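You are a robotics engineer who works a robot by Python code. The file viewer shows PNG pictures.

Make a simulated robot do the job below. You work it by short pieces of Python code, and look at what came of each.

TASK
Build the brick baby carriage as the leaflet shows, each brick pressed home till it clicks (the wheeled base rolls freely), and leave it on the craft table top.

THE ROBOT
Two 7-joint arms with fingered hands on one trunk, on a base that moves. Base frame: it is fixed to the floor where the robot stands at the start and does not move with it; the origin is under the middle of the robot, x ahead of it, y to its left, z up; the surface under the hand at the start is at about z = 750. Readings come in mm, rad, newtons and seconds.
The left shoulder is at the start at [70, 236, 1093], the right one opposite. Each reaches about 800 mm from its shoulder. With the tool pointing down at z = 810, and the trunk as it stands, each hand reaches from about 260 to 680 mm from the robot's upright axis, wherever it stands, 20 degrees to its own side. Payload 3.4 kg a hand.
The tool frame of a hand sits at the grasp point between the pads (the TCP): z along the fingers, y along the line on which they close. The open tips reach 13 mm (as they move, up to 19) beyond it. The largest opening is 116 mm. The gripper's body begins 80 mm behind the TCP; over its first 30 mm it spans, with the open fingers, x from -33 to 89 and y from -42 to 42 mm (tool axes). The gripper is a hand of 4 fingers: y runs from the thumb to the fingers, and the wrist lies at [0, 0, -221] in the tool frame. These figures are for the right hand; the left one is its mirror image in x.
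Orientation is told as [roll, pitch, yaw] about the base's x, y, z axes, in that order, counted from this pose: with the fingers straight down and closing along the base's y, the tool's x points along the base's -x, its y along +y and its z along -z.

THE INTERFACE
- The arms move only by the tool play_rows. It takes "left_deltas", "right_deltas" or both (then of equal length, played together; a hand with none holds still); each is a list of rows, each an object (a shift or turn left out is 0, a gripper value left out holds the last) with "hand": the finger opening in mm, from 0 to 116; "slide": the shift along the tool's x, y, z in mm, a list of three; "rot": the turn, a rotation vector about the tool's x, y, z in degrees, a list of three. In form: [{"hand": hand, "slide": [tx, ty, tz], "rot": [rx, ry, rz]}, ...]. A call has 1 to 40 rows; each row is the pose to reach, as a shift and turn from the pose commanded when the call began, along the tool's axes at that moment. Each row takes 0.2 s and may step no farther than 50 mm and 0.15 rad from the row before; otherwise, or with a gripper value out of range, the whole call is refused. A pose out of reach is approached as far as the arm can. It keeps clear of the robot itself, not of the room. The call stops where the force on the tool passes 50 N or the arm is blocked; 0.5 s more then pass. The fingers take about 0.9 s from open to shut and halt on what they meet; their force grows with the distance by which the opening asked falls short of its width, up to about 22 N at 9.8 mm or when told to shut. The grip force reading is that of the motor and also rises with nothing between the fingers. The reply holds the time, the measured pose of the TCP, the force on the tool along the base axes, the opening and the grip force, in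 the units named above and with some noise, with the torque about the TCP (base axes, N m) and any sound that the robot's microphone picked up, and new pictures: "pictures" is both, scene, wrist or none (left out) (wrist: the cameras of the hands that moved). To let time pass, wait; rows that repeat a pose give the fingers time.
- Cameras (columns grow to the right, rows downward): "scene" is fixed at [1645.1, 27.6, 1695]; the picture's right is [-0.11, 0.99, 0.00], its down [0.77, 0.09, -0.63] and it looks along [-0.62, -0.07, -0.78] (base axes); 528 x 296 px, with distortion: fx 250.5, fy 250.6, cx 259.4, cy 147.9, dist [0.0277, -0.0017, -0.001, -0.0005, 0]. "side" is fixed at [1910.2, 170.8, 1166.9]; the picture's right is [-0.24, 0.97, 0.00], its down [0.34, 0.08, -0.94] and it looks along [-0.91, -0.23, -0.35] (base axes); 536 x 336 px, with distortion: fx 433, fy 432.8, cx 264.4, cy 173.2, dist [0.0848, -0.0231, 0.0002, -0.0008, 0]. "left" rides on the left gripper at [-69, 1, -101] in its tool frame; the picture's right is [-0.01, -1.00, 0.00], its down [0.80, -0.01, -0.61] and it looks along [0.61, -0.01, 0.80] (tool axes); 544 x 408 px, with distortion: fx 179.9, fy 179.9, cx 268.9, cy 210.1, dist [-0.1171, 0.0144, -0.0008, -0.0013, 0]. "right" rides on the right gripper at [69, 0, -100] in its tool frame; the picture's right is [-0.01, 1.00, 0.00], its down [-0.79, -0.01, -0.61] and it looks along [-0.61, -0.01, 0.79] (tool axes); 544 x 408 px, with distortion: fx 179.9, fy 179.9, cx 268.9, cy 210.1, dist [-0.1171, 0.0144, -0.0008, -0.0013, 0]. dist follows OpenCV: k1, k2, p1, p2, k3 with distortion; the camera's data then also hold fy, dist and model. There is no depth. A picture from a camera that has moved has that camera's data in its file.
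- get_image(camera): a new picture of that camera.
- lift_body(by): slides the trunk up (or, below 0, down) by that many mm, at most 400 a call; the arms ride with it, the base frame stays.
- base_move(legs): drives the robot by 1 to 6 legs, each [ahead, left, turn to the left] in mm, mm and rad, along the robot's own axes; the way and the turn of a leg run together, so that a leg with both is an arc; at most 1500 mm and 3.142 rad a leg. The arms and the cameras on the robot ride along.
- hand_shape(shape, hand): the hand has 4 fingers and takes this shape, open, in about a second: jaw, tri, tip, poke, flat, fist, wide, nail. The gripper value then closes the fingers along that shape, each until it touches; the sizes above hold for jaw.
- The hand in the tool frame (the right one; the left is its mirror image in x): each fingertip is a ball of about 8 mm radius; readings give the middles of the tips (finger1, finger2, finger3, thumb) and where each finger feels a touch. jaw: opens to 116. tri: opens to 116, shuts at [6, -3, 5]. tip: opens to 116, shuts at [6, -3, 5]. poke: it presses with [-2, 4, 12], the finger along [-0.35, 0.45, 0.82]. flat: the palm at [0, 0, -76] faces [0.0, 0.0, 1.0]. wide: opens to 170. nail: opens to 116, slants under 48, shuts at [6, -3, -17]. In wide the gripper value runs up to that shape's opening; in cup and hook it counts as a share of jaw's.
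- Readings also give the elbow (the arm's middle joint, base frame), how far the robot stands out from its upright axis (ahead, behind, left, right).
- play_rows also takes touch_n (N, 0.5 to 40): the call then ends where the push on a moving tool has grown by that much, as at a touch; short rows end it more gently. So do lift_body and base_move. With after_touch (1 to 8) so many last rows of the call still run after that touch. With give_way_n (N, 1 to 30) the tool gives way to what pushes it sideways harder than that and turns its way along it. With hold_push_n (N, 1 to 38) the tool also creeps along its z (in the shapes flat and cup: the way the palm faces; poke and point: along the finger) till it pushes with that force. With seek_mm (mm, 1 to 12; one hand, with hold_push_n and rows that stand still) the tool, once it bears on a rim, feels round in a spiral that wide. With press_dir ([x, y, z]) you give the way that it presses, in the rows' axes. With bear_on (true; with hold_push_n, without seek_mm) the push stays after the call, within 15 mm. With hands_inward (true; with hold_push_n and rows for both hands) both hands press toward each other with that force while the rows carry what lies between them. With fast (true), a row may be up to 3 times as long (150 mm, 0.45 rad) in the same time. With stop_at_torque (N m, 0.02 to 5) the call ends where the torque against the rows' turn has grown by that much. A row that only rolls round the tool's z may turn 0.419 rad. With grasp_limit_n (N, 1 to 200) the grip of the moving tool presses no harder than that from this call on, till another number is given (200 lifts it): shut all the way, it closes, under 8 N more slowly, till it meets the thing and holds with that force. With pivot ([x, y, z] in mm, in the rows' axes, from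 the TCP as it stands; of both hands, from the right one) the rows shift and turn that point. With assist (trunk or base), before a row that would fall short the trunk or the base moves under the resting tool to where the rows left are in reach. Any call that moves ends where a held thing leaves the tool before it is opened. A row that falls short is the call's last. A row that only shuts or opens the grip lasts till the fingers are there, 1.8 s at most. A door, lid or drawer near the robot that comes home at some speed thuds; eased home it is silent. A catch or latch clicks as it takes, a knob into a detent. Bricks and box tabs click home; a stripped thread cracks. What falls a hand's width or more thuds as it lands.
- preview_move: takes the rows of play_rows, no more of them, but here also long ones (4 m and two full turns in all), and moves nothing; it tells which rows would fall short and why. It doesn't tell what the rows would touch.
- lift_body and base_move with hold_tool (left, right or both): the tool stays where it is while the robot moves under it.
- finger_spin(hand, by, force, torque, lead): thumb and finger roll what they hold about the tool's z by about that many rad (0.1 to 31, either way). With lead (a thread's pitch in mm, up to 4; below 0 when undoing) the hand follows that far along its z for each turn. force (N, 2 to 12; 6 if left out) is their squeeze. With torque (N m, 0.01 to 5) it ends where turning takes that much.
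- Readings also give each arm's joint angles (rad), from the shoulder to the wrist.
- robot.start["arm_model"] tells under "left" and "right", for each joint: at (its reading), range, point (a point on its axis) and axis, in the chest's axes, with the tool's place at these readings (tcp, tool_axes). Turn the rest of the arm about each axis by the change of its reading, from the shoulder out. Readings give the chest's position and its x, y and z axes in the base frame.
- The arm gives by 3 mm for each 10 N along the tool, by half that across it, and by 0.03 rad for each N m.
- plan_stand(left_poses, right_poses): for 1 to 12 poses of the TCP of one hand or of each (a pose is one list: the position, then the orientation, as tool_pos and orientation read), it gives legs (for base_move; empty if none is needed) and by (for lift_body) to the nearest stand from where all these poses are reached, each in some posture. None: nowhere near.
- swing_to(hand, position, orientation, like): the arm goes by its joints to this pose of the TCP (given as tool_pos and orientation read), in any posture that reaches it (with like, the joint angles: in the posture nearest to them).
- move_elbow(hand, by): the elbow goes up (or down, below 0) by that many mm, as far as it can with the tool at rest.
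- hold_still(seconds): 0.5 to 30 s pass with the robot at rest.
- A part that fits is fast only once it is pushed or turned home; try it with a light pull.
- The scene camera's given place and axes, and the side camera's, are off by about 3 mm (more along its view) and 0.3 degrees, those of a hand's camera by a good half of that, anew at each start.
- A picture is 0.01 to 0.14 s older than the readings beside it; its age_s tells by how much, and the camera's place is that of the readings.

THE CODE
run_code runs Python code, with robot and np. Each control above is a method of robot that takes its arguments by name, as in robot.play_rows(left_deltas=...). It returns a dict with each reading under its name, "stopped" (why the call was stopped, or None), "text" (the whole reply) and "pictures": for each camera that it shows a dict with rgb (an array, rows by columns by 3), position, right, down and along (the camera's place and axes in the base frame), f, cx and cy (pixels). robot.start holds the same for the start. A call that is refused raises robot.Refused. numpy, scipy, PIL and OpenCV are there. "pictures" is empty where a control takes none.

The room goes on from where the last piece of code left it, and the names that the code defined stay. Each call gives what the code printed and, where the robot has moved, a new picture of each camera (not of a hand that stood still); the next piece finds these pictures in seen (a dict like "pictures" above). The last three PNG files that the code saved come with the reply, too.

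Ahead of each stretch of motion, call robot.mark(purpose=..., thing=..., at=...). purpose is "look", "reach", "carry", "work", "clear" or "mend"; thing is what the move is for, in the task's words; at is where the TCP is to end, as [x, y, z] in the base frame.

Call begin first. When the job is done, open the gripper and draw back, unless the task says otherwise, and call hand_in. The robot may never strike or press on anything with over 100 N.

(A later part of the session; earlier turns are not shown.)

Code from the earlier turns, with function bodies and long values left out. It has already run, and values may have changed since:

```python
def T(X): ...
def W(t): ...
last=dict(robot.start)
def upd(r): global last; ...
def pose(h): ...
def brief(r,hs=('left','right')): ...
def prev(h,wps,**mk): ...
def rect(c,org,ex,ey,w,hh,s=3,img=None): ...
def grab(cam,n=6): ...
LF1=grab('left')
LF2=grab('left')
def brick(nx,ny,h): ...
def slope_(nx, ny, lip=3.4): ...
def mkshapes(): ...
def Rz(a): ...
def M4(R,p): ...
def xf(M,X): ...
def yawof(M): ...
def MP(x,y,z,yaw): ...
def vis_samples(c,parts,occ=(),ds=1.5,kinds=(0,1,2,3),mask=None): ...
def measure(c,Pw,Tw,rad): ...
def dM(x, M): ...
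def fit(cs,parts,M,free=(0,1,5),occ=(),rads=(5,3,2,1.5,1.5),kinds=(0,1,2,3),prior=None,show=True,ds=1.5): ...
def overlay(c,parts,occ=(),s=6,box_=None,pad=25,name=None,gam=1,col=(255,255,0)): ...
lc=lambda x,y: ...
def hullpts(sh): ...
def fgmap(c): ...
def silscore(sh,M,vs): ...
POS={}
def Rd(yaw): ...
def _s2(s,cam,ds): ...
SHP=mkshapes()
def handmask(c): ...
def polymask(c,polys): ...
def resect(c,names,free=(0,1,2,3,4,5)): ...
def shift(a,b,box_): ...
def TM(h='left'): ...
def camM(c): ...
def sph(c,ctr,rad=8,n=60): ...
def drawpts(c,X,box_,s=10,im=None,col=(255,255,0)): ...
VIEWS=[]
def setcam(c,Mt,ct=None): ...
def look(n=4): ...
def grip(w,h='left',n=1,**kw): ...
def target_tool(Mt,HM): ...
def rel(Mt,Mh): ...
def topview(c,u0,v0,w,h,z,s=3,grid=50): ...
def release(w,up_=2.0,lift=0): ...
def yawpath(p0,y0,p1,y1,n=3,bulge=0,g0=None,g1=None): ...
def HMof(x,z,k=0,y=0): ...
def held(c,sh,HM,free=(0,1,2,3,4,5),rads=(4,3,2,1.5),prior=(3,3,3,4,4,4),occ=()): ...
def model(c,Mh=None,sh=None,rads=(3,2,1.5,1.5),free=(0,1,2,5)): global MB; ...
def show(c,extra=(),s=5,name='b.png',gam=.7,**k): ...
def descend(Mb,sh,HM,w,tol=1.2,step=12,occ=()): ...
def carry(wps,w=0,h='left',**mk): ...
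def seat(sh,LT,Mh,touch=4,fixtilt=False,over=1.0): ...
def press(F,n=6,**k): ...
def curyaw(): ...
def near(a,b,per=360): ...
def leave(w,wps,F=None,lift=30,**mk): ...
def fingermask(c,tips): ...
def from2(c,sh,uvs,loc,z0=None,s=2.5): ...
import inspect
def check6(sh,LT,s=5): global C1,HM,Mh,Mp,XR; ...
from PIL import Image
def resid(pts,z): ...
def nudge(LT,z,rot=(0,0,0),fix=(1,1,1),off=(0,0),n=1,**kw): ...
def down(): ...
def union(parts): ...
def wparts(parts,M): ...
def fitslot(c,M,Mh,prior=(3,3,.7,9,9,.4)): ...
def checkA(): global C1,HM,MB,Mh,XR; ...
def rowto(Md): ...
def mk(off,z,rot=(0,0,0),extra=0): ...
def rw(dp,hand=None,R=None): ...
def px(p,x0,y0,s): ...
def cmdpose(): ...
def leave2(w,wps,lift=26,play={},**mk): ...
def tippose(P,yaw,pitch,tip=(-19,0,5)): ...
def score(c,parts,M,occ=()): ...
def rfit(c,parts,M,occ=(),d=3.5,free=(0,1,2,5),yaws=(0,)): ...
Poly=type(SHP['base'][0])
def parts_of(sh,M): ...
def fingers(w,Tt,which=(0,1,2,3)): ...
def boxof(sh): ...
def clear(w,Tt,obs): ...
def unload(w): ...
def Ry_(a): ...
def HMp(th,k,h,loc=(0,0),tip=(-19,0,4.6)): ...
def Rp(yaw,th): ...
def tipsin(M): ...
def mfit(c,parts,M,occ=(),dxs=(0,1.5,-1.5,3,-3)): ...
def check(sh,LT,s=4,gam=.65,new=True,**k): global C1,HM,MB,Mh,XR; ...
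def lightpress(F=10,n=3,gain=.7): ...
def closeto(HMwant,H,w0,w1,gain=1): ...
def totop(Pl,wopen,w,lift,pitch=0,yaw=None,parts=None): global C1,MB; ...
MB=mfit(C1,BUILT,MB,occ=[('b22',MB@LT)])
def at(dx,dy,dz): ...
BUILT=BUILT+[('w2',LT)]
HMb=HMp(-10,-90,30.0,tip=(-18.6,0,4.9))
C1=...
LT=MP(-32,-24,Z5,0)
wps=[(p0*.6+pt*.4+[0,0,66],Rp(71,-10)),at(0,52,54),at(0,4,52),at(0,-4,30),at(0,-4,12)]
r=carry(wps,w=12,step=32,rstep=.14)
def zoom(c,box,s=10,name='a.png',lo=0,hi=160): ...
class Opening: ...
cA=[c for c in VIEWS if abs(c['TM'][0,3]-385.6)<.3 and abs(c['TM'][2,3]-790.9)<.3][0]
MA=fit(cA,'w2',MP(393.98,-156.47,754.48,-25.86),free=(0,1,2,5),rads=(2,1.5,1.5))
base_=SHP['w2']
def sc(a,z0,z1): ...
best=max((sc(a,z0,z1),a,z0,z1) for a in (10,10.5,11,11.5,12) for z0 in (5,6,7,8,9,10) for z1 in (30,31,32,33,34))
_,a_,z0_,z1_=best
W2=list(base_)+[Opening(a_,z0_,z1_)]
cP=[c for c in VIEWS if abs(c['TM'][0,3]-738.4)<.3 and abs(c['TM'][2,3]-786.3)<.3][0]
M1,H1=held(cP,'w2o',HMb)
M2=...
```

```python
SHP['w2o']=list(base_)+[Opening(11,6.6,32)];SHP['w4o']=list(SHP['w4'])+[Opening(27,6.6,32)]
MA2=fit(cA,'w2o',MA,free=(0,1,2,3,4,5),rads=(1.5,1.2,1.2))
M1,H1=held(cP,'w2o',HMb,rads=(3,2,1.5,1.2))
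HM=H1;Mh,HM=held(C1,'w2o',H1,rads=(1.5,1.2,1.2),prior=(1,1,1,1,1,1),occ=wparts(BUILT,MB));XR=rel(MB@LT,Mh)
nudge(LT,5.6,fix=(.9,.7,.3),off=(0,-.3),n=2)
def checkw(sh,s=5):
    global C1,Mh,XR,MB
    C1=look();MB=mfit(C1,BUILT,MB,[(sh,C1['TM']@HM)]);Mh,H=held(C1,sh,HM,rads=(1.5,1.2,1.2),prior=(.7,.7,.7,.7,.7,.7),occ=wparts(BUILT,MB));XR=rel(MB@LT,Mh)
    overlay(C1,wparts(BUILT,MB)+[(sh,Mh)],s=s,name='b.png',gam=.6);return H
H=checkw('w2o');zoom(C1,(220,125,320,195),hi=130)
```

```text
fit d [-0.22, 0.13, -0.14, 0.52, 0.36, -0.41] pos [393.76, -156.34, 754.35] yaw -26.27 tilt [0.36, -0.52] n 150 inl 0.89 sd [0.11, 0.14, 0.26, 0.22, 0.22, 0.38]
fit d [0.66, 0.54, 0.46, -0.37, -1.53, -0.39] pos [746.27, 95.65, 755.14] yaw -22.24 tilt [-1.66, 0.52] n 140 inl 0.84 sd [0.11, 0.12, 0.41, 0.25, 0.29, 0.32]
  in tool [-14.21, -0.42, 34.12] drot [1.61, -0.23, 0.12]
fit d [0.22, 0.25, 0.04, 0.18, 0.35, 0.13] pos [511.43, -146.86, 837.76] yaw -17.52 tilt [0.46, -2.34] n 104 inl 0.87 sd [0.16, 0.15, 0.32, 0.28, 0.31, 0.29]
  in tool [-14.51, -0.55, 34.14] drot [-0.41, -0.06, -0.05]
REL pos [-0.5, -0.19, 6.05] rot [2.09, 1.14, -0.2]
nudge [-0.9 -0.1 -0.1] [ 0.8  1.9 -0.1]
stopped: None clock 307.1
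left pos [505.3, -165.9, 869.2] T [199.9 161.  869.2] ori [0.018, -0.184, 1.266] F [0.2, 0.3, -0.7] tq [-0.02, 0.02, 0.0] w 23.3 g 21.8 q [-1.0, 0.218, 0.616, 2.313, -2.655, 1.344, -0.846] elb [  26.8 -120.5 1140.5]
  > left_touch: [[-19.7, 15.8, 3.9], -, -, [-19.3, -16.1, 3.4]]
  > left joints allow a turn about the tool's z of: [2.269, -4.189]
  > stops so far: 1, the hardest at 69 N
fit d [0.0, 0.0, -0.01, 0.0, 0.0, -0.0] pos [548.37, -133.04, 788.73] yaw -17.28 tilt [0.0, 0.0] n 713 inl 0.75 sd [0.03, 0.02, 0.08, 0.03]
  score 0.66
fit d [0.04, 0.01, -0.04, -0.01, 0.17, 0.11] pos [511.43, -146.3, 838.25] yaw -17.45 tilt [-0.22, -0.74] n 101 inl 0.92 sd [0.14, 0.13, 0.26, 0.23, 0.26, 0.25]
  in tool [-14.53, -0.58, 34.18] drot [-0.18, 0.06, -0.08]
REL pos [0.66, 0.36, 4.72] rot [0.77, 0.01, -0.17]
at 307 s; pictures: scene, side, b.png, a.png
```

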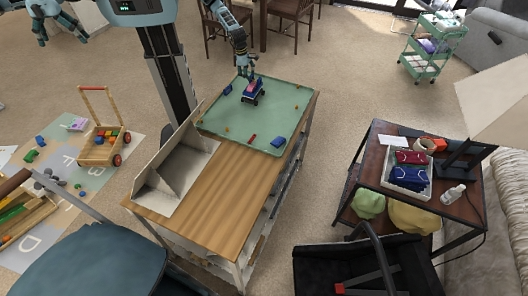

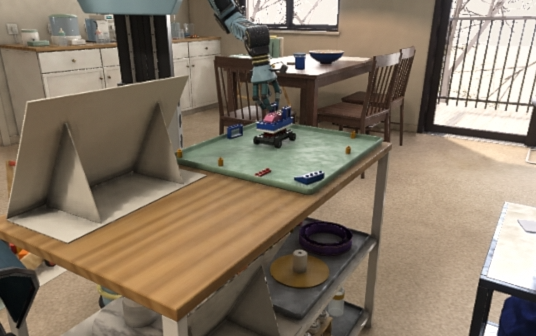

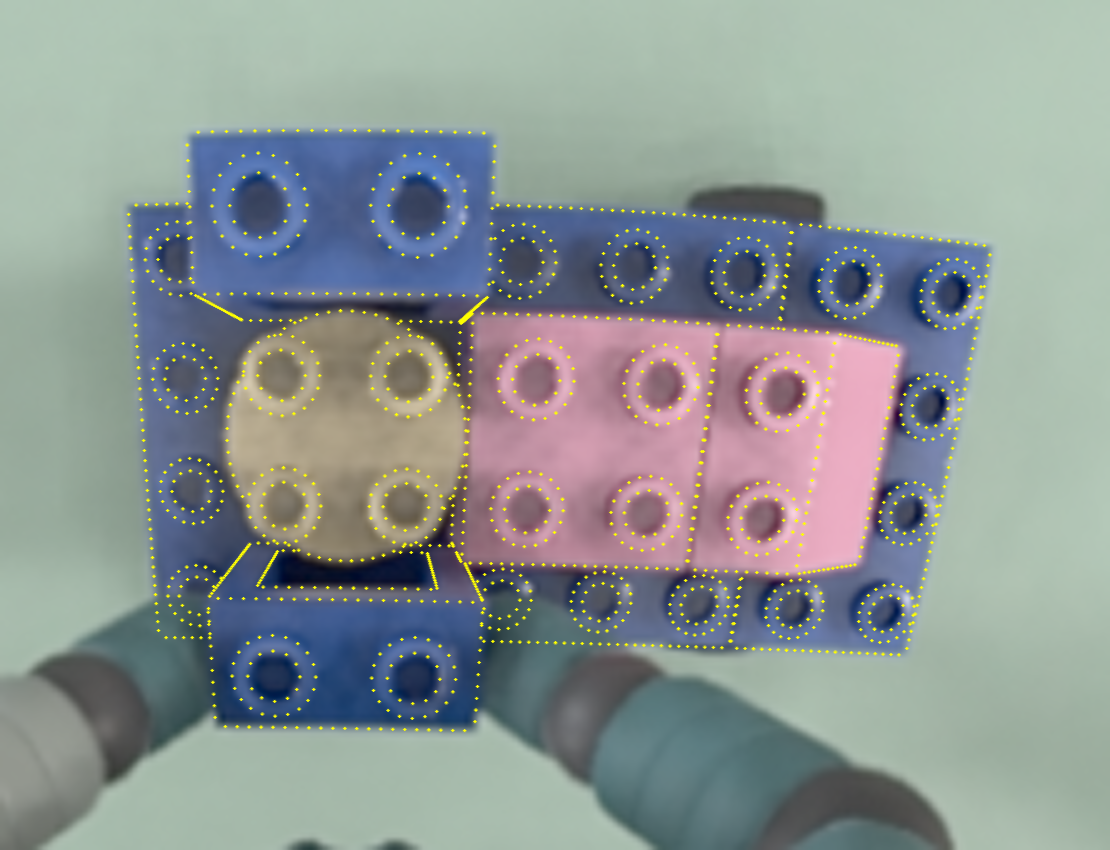

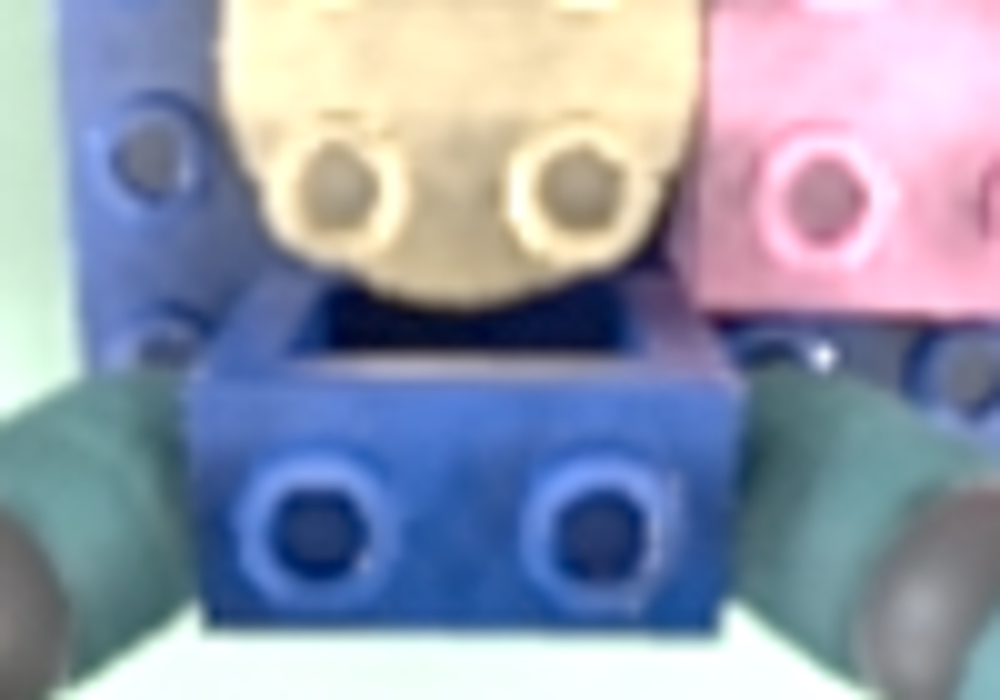

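```python
robot.mark(purpose='work',thing='press second small window home',at=[505,-166,863])
nudge(LT,4.5,fix=(0,0,0),off=(.1,.15),n=1)
ok=press(5,3,press_dir=down())
H=checkw('w2o')
```

```text
nudge [0.2 0.6 0.2] [ 0. -0.  0.]
stopped: None clock 307.7
left pos [504.6, -166.7, 866.9] T [199.4 160.  866.9] ori [0.018, -0.182, 1.266] F [-0.4, -1.0, 0.0] tq [0.05, 0.0, -0.01] w 23.3 g 21.7 q [-1.005, 0.215, 0.616, 2.314, -2.655, 1.34, -0.846] elb [  29.1 -121.6 1142.1]
  > left_touch: [[-18.8, 16.2, 3.7], -, -, [-18.9, -16.2, 4.1]]
  > left joints allow a turn about the tool's z of: [2.269, -4.189]
  > stops so far: 1, the hardest at 69 N
stopped: None clock 308.4
left pos [504.1, -167.0, 865.3] T [199.1 159.6 865.3] ori [0.023, -0.183, 1.264] F [-0.1, -0.4, 2.1] tq [0.07, -0.03, -0.02] w 23.4 g 22.0 q [-1.002, 0.215, 0.609, 2.304, -2.66, 1.333, -0.846] elb [  29.3 -124.4 1141.3]
  > left_mean force: [-0.35, -0.05, 0.55]
  > left_touch: [[-19.0, 15.7, 3.7], -, -, [-18.4, -16.4, 3.4]]
  > right_mean force: [-0.42, 0.0, -0.15]
  > left joints allow a turn about the tool's z of: [2.269, -4.189]
  > stops so far: 1, the hardest at 69 N
[[-19.3, 21.0, 4.0], [18.4, 4.9, 0.5], [18.5, -5.4, 0.3], [-18.9, -20.7, 3.7]]
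fit d [-0.01, 0.01, -0.05, 0.0, 0.0, -0.0] pos [548.06, -133.33, 787.83] yaw -17.44 tilt [0.0, 0.0] n 708 inl 0.78 sd [0.03, 0.02, 0.07, 0.03]
  score 0.66
fit d [-0.09, 0.13, 0.15, 0.38, 0.08, 0.03] pos [509.97, -147.27, 834.52] yaw -17.59 tilt [-0.03, -1.15] n 96 inl 0.77 sd [0.15, 0.15, 0.28, 0.26, 0.27, 0.25]
  in tool [-14.64, -0.42, 34.01] drot [-0.19, -0.34, -0.01]
REL pos [-0.16, -0.71, 1.89] rot [1.11, 0.32, -0.15]
at 308 s; pictures: scene, left, side, b.png
```

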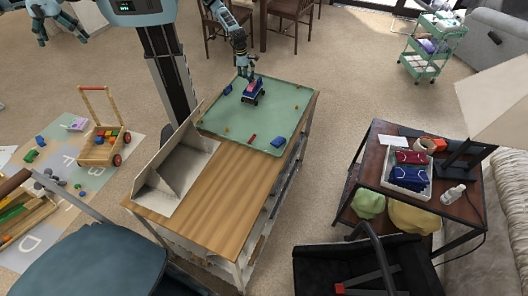

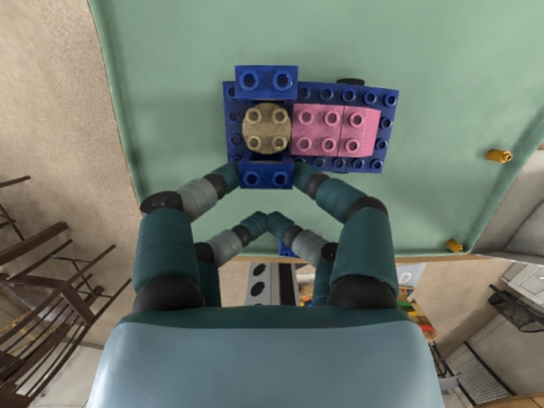

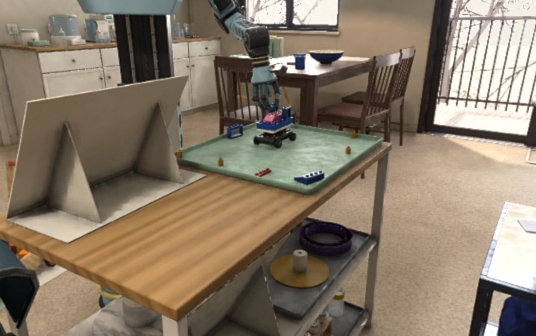

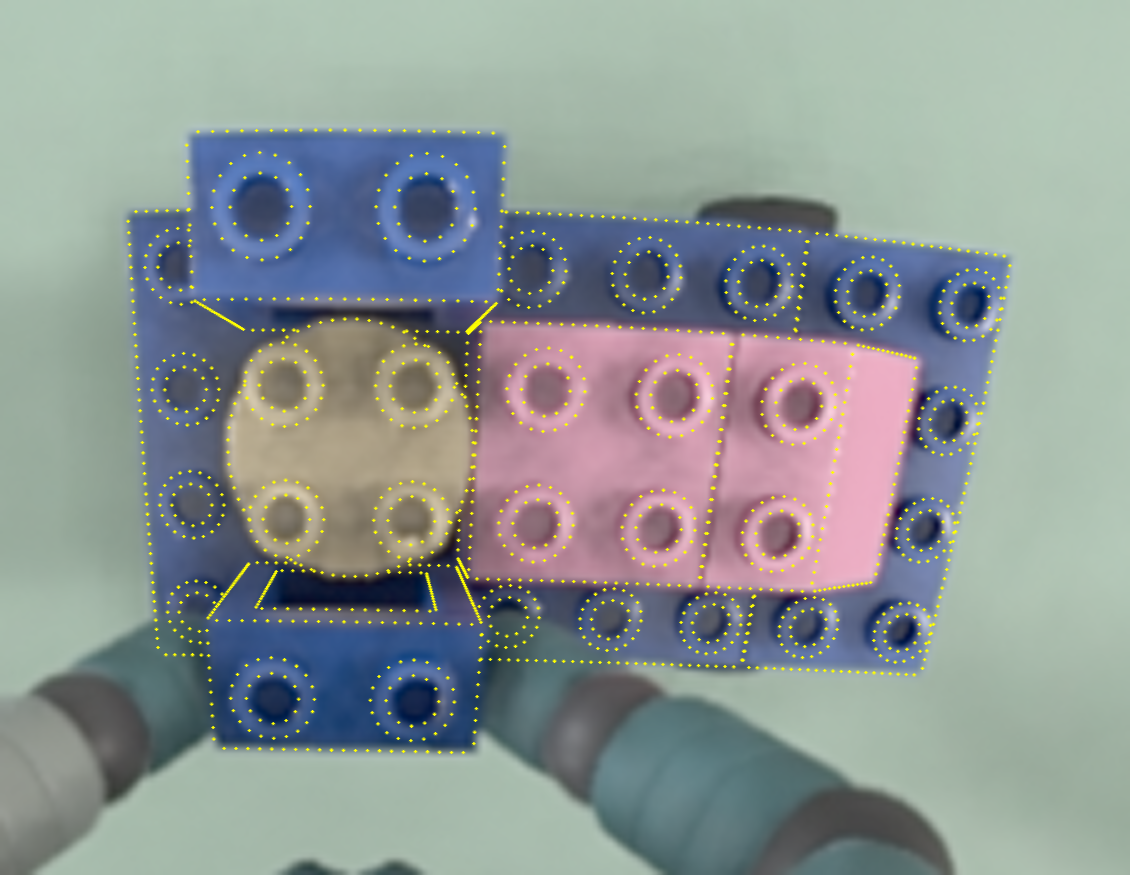

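```python
sl=(pose('left')[1].T@MB[:3,:3]@np.array([0,.9,0])).tolist()
r=upd(robot.play_rows(left_deltas=[{'slide':sl}]*6,hold_push_n=14,press_dir=down()));brief(r,('left',))
H=checkw('w2o')
```

```text
stopped: None clock 309.9
left pos [504.6, -164.7, 860.6] T [198.8 161.9 860.6] ori [0.019, -0.192, 1.265] F [0.2, -0.8, 12.3] tq [0.21, -0.06, -0.03] w 23.5 g 22.4 q [-0.995, 0.215, 0.599, 2.286, -2.672, 1.312, -0.848] elb [  31.4 -120.4 1138.5]
  > left_mean force: [-0.25, -0.77, 7.35]
  > left_touch: [[-18.1, 15.6, 3.9], -, -, [-19.6, -16.1, 4.0]]
  > right_mean force: [-0.15, 0.05, -0.19]
  > left joints allow a turn about the tool's z of: [2.269, -4.189]
  > heard: click
  > stops so far: 1, the hardest at 69 N
fit d [0.01, 0.0, -0.05, 0.0, 0.0, -0.01] pos [548.59, -131.83, 787.5] yaw -17.35 tilt [0.0, 0.0] n 706 inl 0.77 sd [0.03, 0.02, 0.07, 0.03]
  score 0.67
fit d [0.09, -0.14, 0.32, 0.04, 0.07, 0.13] pos [510.84, -145.02, 830.17] yaw -17.48 tilt [-0.41, -1.24] n 79 inl 0.89 sd [0.17, 0.17, 0.28, 0.27, 0.28, 0.25]
  in tool [-14.46, -0.67, 33.8] drot [-0.1, -0.02, -0.11]
REL pos [-0.1, 0.16, -2.13] rot [1.31, -0.01, -0.14]
at 310 s; pictures: scene, left, side, b.png
```

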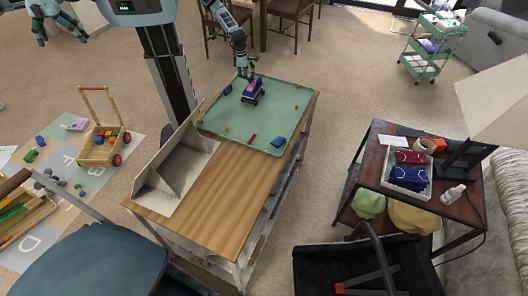

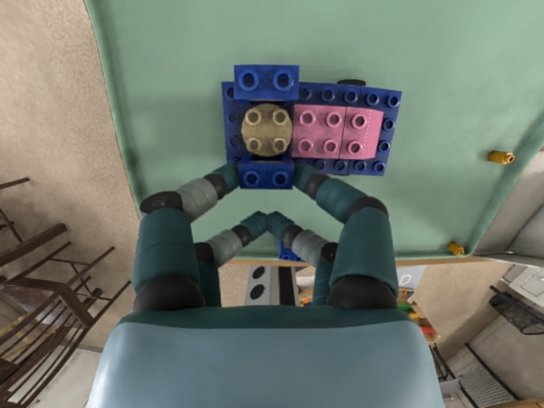

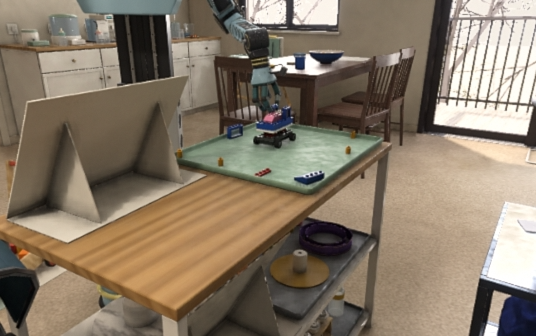

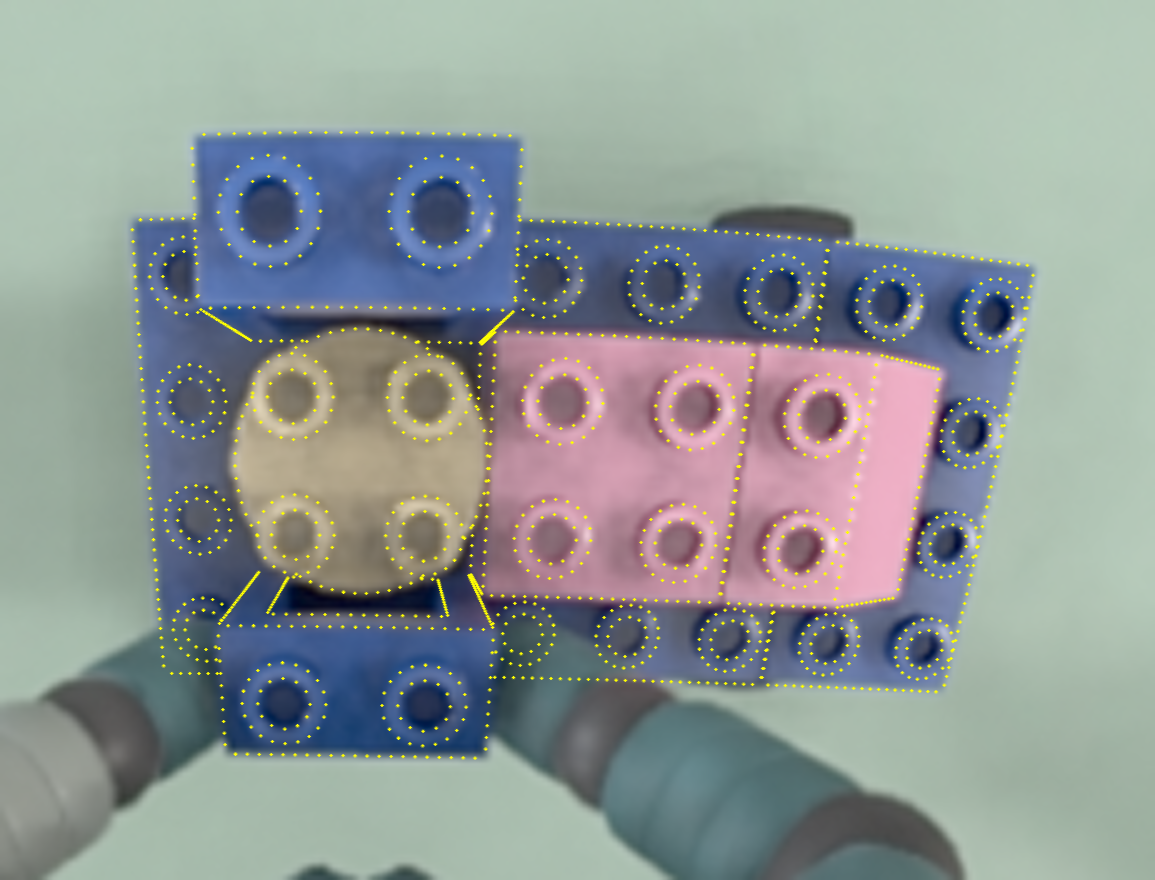

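```python
BUILT=[(('w2o' if s=='w2' else s),L) for s,L in BUILT]+[('w2o',LT)]
Mb=POS['win4'].copy();print(yawof(Mb))
HMb=HMp(5,-90,30.0,loc=(0,-.7),tip=(-18.6,0,4.9));pt,Rt=target_tool(Mb,HMb);p0,_=pose('left');print(pt,T(pt))
wps=[(W([215,110,880]),Rp(68,-2),66),(pt+[2,12,56],Rp(65,5),78),(pt+[0,0,38],Rt,78)]
pr=prev('left',wps+[(pt,Rt)])
if 'every row' in pr['text']:
    robot.mark(purpose='reach',thing='long window',at=[float(x) for x in pt])
    r=leave2(46,wps,lift=28,step=30,rstep=.12)
    C1=look();Mb=rfit(C1,'w4o',Mb)
    overlay(C1,[('w4o',Mb)],s=8,name='b.png',gam=.7)
```

```text
-25.71782406187178
[ 509.4 -300.8  792. ] [246.1  34.2 792. ]
every row is in reach
left fingertips at the last pose, as now bent (base frame): [[498.0, -277.0, 782.0], [497.0, -317.0, 790.0], [506.0, -322.0, 790.0], [535.0, -294.0, 782.0]]
stopped: None clock 312.3
left pos [509.2, -301.6, 829.2] T [246.2  33.4 829.2] ori [-0.001, 0.096, 1.124] F [-0.3, -0.1, -0.5] tq [0.01, 0.0, -0.01] w 77.8 g 0.0 q [-1.042, 0.201, 0.3, 2.344, -2.704, 1.415, -0.82] elb [  27.  -137.5 1144.7]
  > left joints allow a turn about the tool's z of: [2.443, -4.014]
  > stops so far: 1, the hardest at 69 N
fit d [-0.19, -0.43, -1.33, 0.0, 0.0, 0.01] pos [517.35, -281.83, 754.17] yaw -25.40 tilt [0.0, 0.0] n 246 inl 0.97 sd [0.06, 0.07, 0.2, 0.12]
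score 0.65
at 312 s; pictures: scene, left, side, b.png
```

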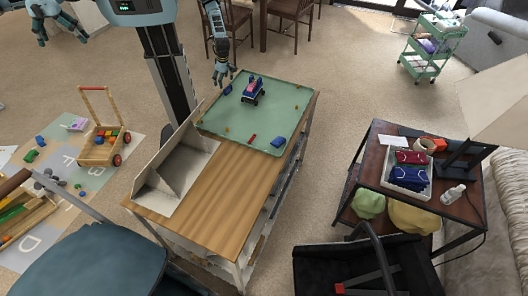

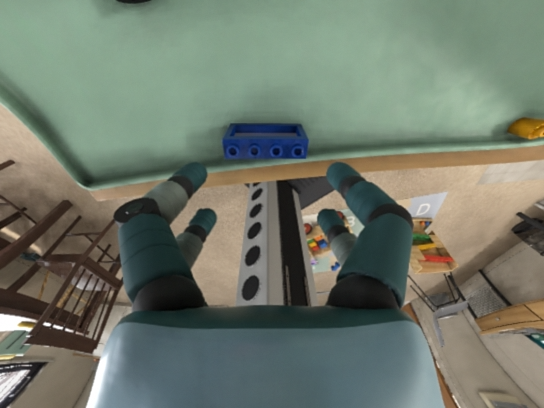

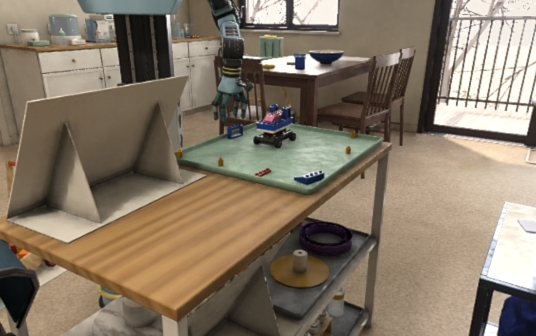

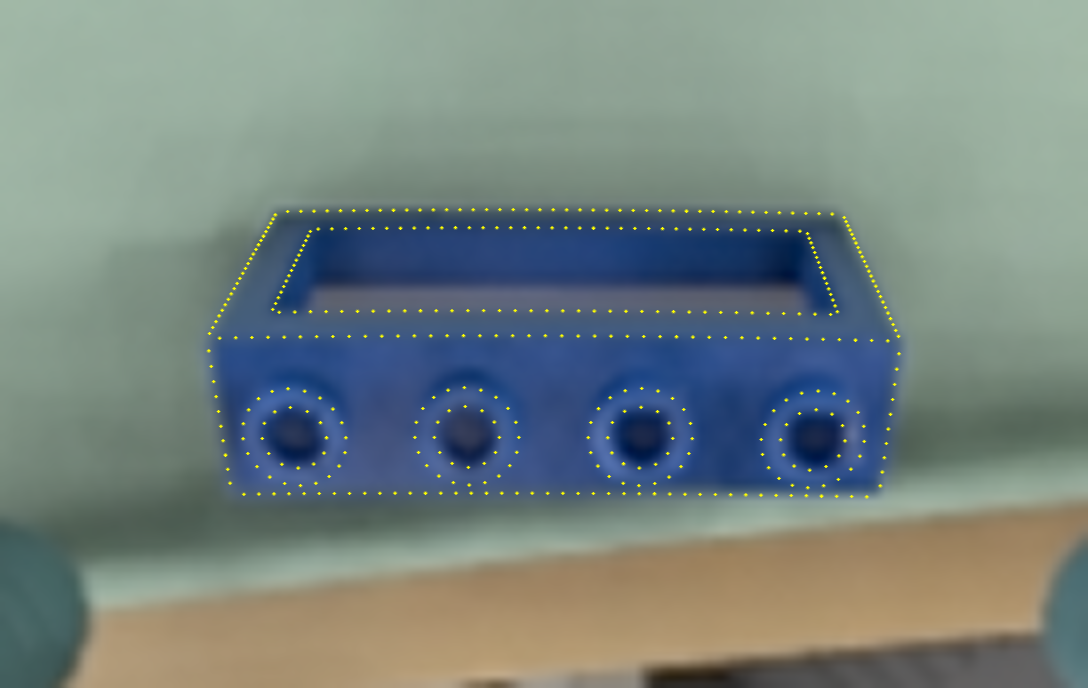

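```python
import inspect
print([ (s,np.round(L[:3,3],1).tolist(),round(yawof(L))) for s,L in BUILT])
```

```text
[('base', [0.0, 0.0, 0.0], 0), ('b22', [32.0, 0.0, 0.0], 0), ('b22', [-32.0, 0.0, 0.0], 0), ('p44', [-32.0, 0.0, 19.2], 180), ('p44', [32.0, -0.0, 19.2], 180), ('b42', [-0.0, -16.0, 25.6], 180), ('b42', [0.0, 16.0, 25.6], 180), ('b42', [48.0, 0.0, 25.6], 90), ('b42', [-48.0, 0.0, 25.6], -90), ('s22', [32.0, 0.0, 44.8], 0), ('b22', [0.0, 0.0, 44.8], 0), ('r2', [-32.0, 0.0, 44.8], 0), ('w2o', [-32.0, 24.0, 44.8], 0), ('w2o', [-32.0, -24.0, 44.8], 0)]
at 312 s; pictures: none, as the robot has not moved
```

```python
c=look()
Image.fromarray(np.clip(255*(c['rgb']/255.)**.75,0,255).astype(np.uint8)).resize((1088,816),Image.BICUBIC).save('a.png')
s=grab('scene',4);d=grab('side',4)
Image.fromarray(np.clip(s['rgb'],0,255).astype(np.uint8)).resize((1584,888),Image.BICUBIC).save('b.png')
Image.fromarray(np.clip(d['rgb'],0,255).astype(np.uint8)).resize((1608,1008),Image.BICUBIC).save('c.png')
print(last['text'])
```

```text
clock: 312.3
left_tool_pos: [509.2, -301.6, 829.2]
left_orientation: [-0.001, 0.096, 1.124]
left_force: [-0.3, -0.1, -0.5]
left_wrist_torque: [0.01, 0.0, -0.01]
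left_gripper_width: 77.8
left_grasp_force: 0.0
left_shape: jaw
left_fingertips: [[-18.8, 46.7, 5.7], [19.5, 47.5, 5.1], [18.5, -46.5, 4.6], [-19.5, -46.7, 5.2]]
left_joint angles: [-1.042, 0.201, 0.3, 2.344, -2.704, 1.415, -0.82]
left_elbow: [247.5, -395.0, 1144.7]
right_tool_pos: [872.8, -745.5, 1231.4]
right_orientation: [0.0, 0.002, 0.289]
right_force: [0.4, -0.3, 0.2]
right_wrist_torque: [0.04, -0.02, -0.01]
right_gripper_width: 115.8
right_grasp_force: 0.1
right_shape: jaw
right_fingertips: [[18.9, 65.8, 4.6], [-18.6, 66.7, 5.3], [-18.7, -66.8, 6.2], [19.4, -65.5, 4.9]]
right_joint angles: [1.538, 1.04, -1.0, 2.189, -1.248, 2.016, 2.787]
right_elbow: [827.2, -1011.3, 1312.5]
left joints allow a turn about the tool's z of: [2.443, -4.014]
trunk travel left (down, up): [-808.0, 132.0]
robot x, y, heading: [476.7, -639.6, 0.289]
stands out: [395.0, 263.0, 400.0, 532.0]
chest position: [476.3, -637.8, 1302.3]
chest axes: [[0.9583, 0.2858, -0.0008], [-0.2858, 0.9583, 0.0003], [0.0008, -0.0001, 1.0]]
stops so far: 1, the hardest at 69 N
at 312 s; pictures: a.png, b.png, c.png
```

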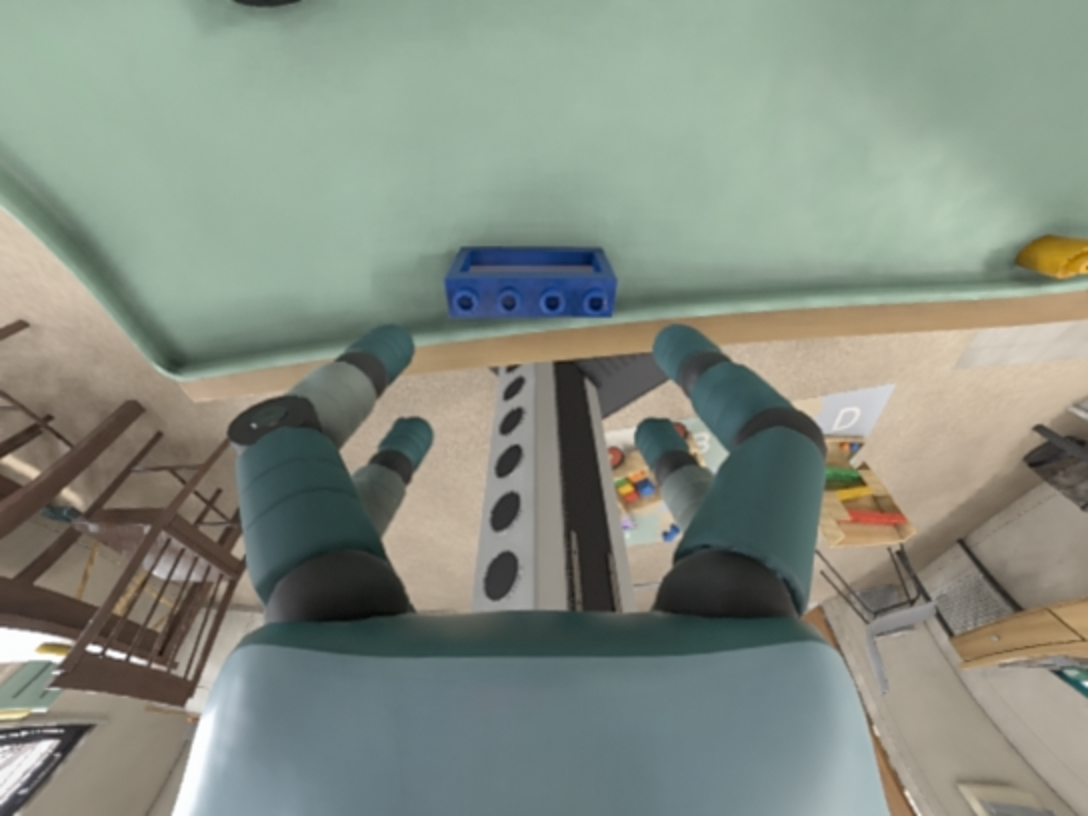

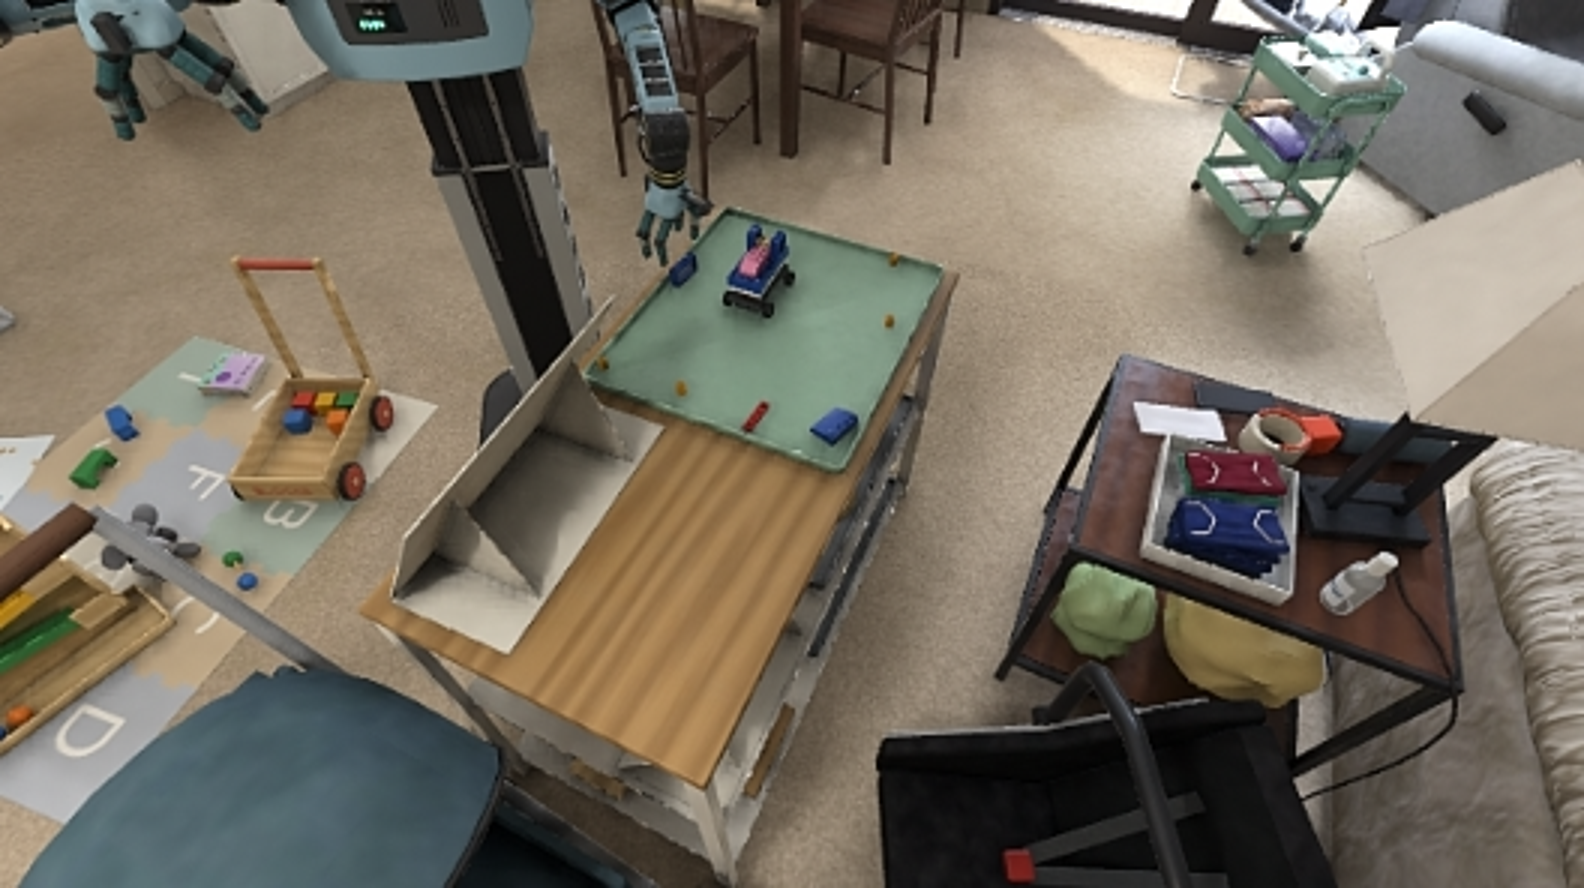

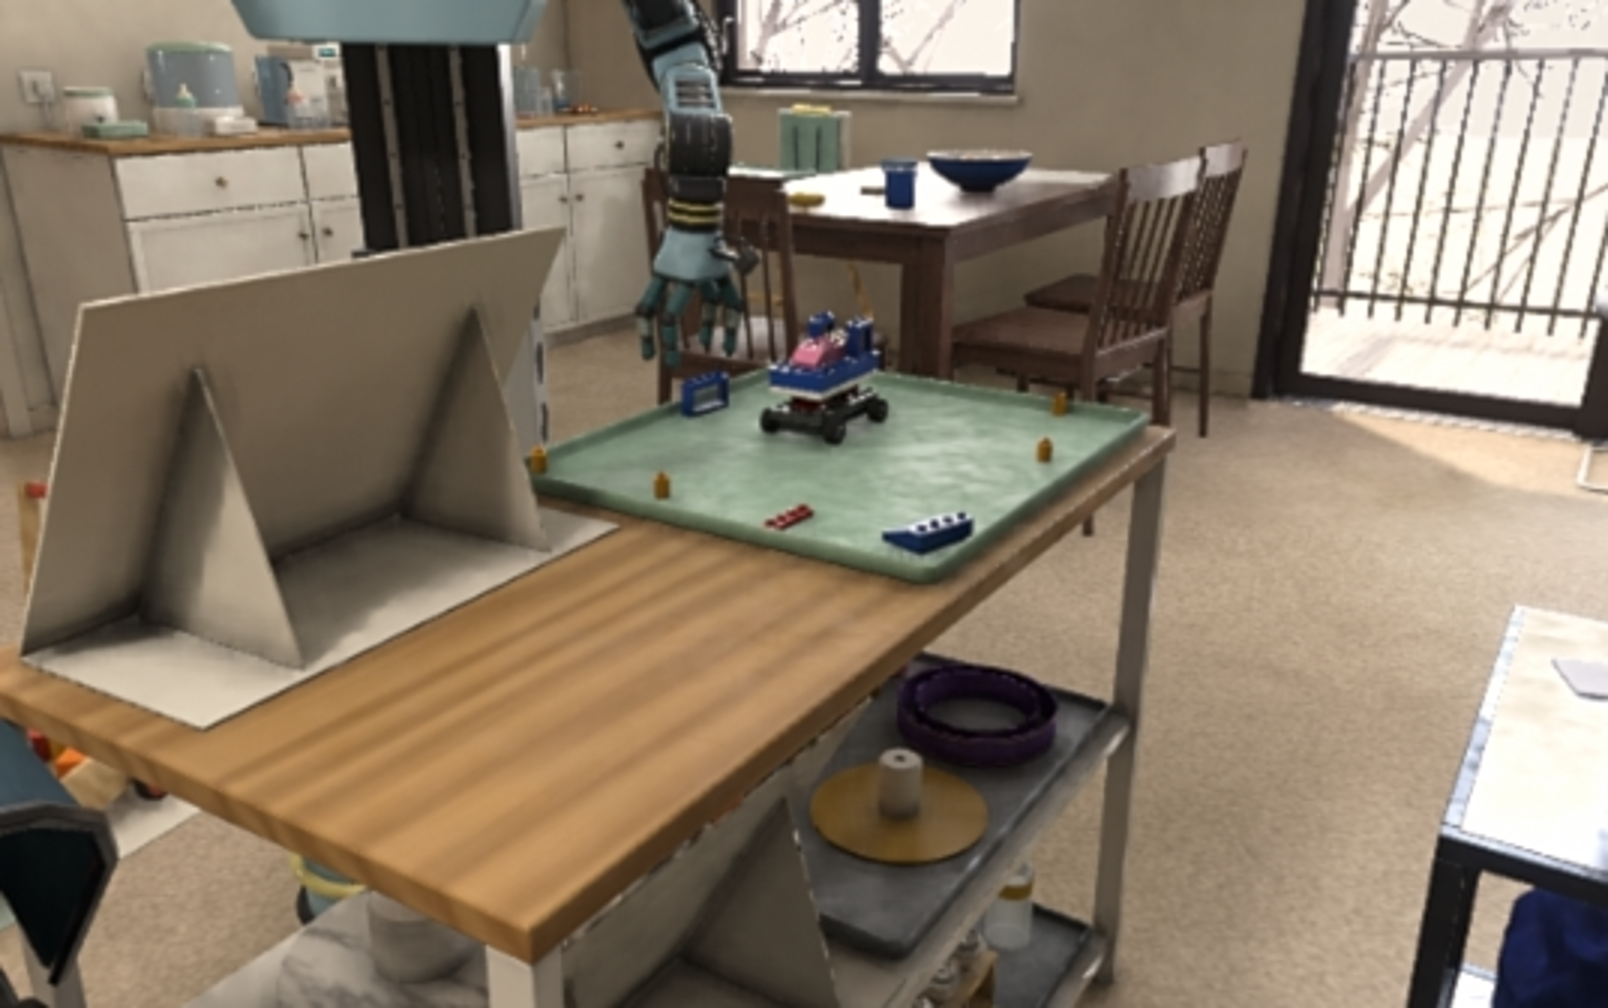

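```python
print(type(LF1), LF1['rgb'].shape if isinstance(LF1,dict) else None)
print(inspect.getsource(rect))
for nm,L in (('a.png',LF1),('b.png',LF2)):
    Image.fromarray(np.clip(L['rgb'],0,255).astype(np.uint8)).resize((1632,1224),Image.BICUBIC).save(nm)
import glob;print(glob.glob('*.png'))
```

```text
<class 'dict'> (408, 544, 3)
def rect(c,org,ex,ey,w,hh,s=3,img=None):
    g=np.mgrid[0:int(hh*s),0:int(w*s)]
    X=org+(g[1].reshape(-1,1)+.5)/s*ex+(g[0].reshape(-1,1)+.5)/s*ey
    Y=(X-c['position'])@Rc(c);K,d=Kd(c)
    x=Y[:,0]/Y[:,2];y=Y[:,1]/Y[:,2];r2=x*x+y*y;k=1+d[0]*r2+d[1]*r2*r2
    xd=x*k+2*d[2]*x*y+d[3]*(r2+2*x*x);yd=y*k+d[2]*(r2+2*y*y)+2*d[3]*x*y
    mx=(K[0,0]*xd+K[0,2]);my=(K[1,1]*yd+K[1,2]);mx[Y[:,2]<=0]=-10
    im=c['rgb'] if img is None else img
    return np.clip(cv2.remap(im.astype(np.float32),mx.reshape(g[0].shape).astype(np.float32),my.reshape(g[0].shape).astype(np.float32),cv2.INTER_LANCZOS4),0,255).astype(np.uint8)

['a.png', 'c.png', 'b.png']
at 312 s; pictures: a.png, b.png
```

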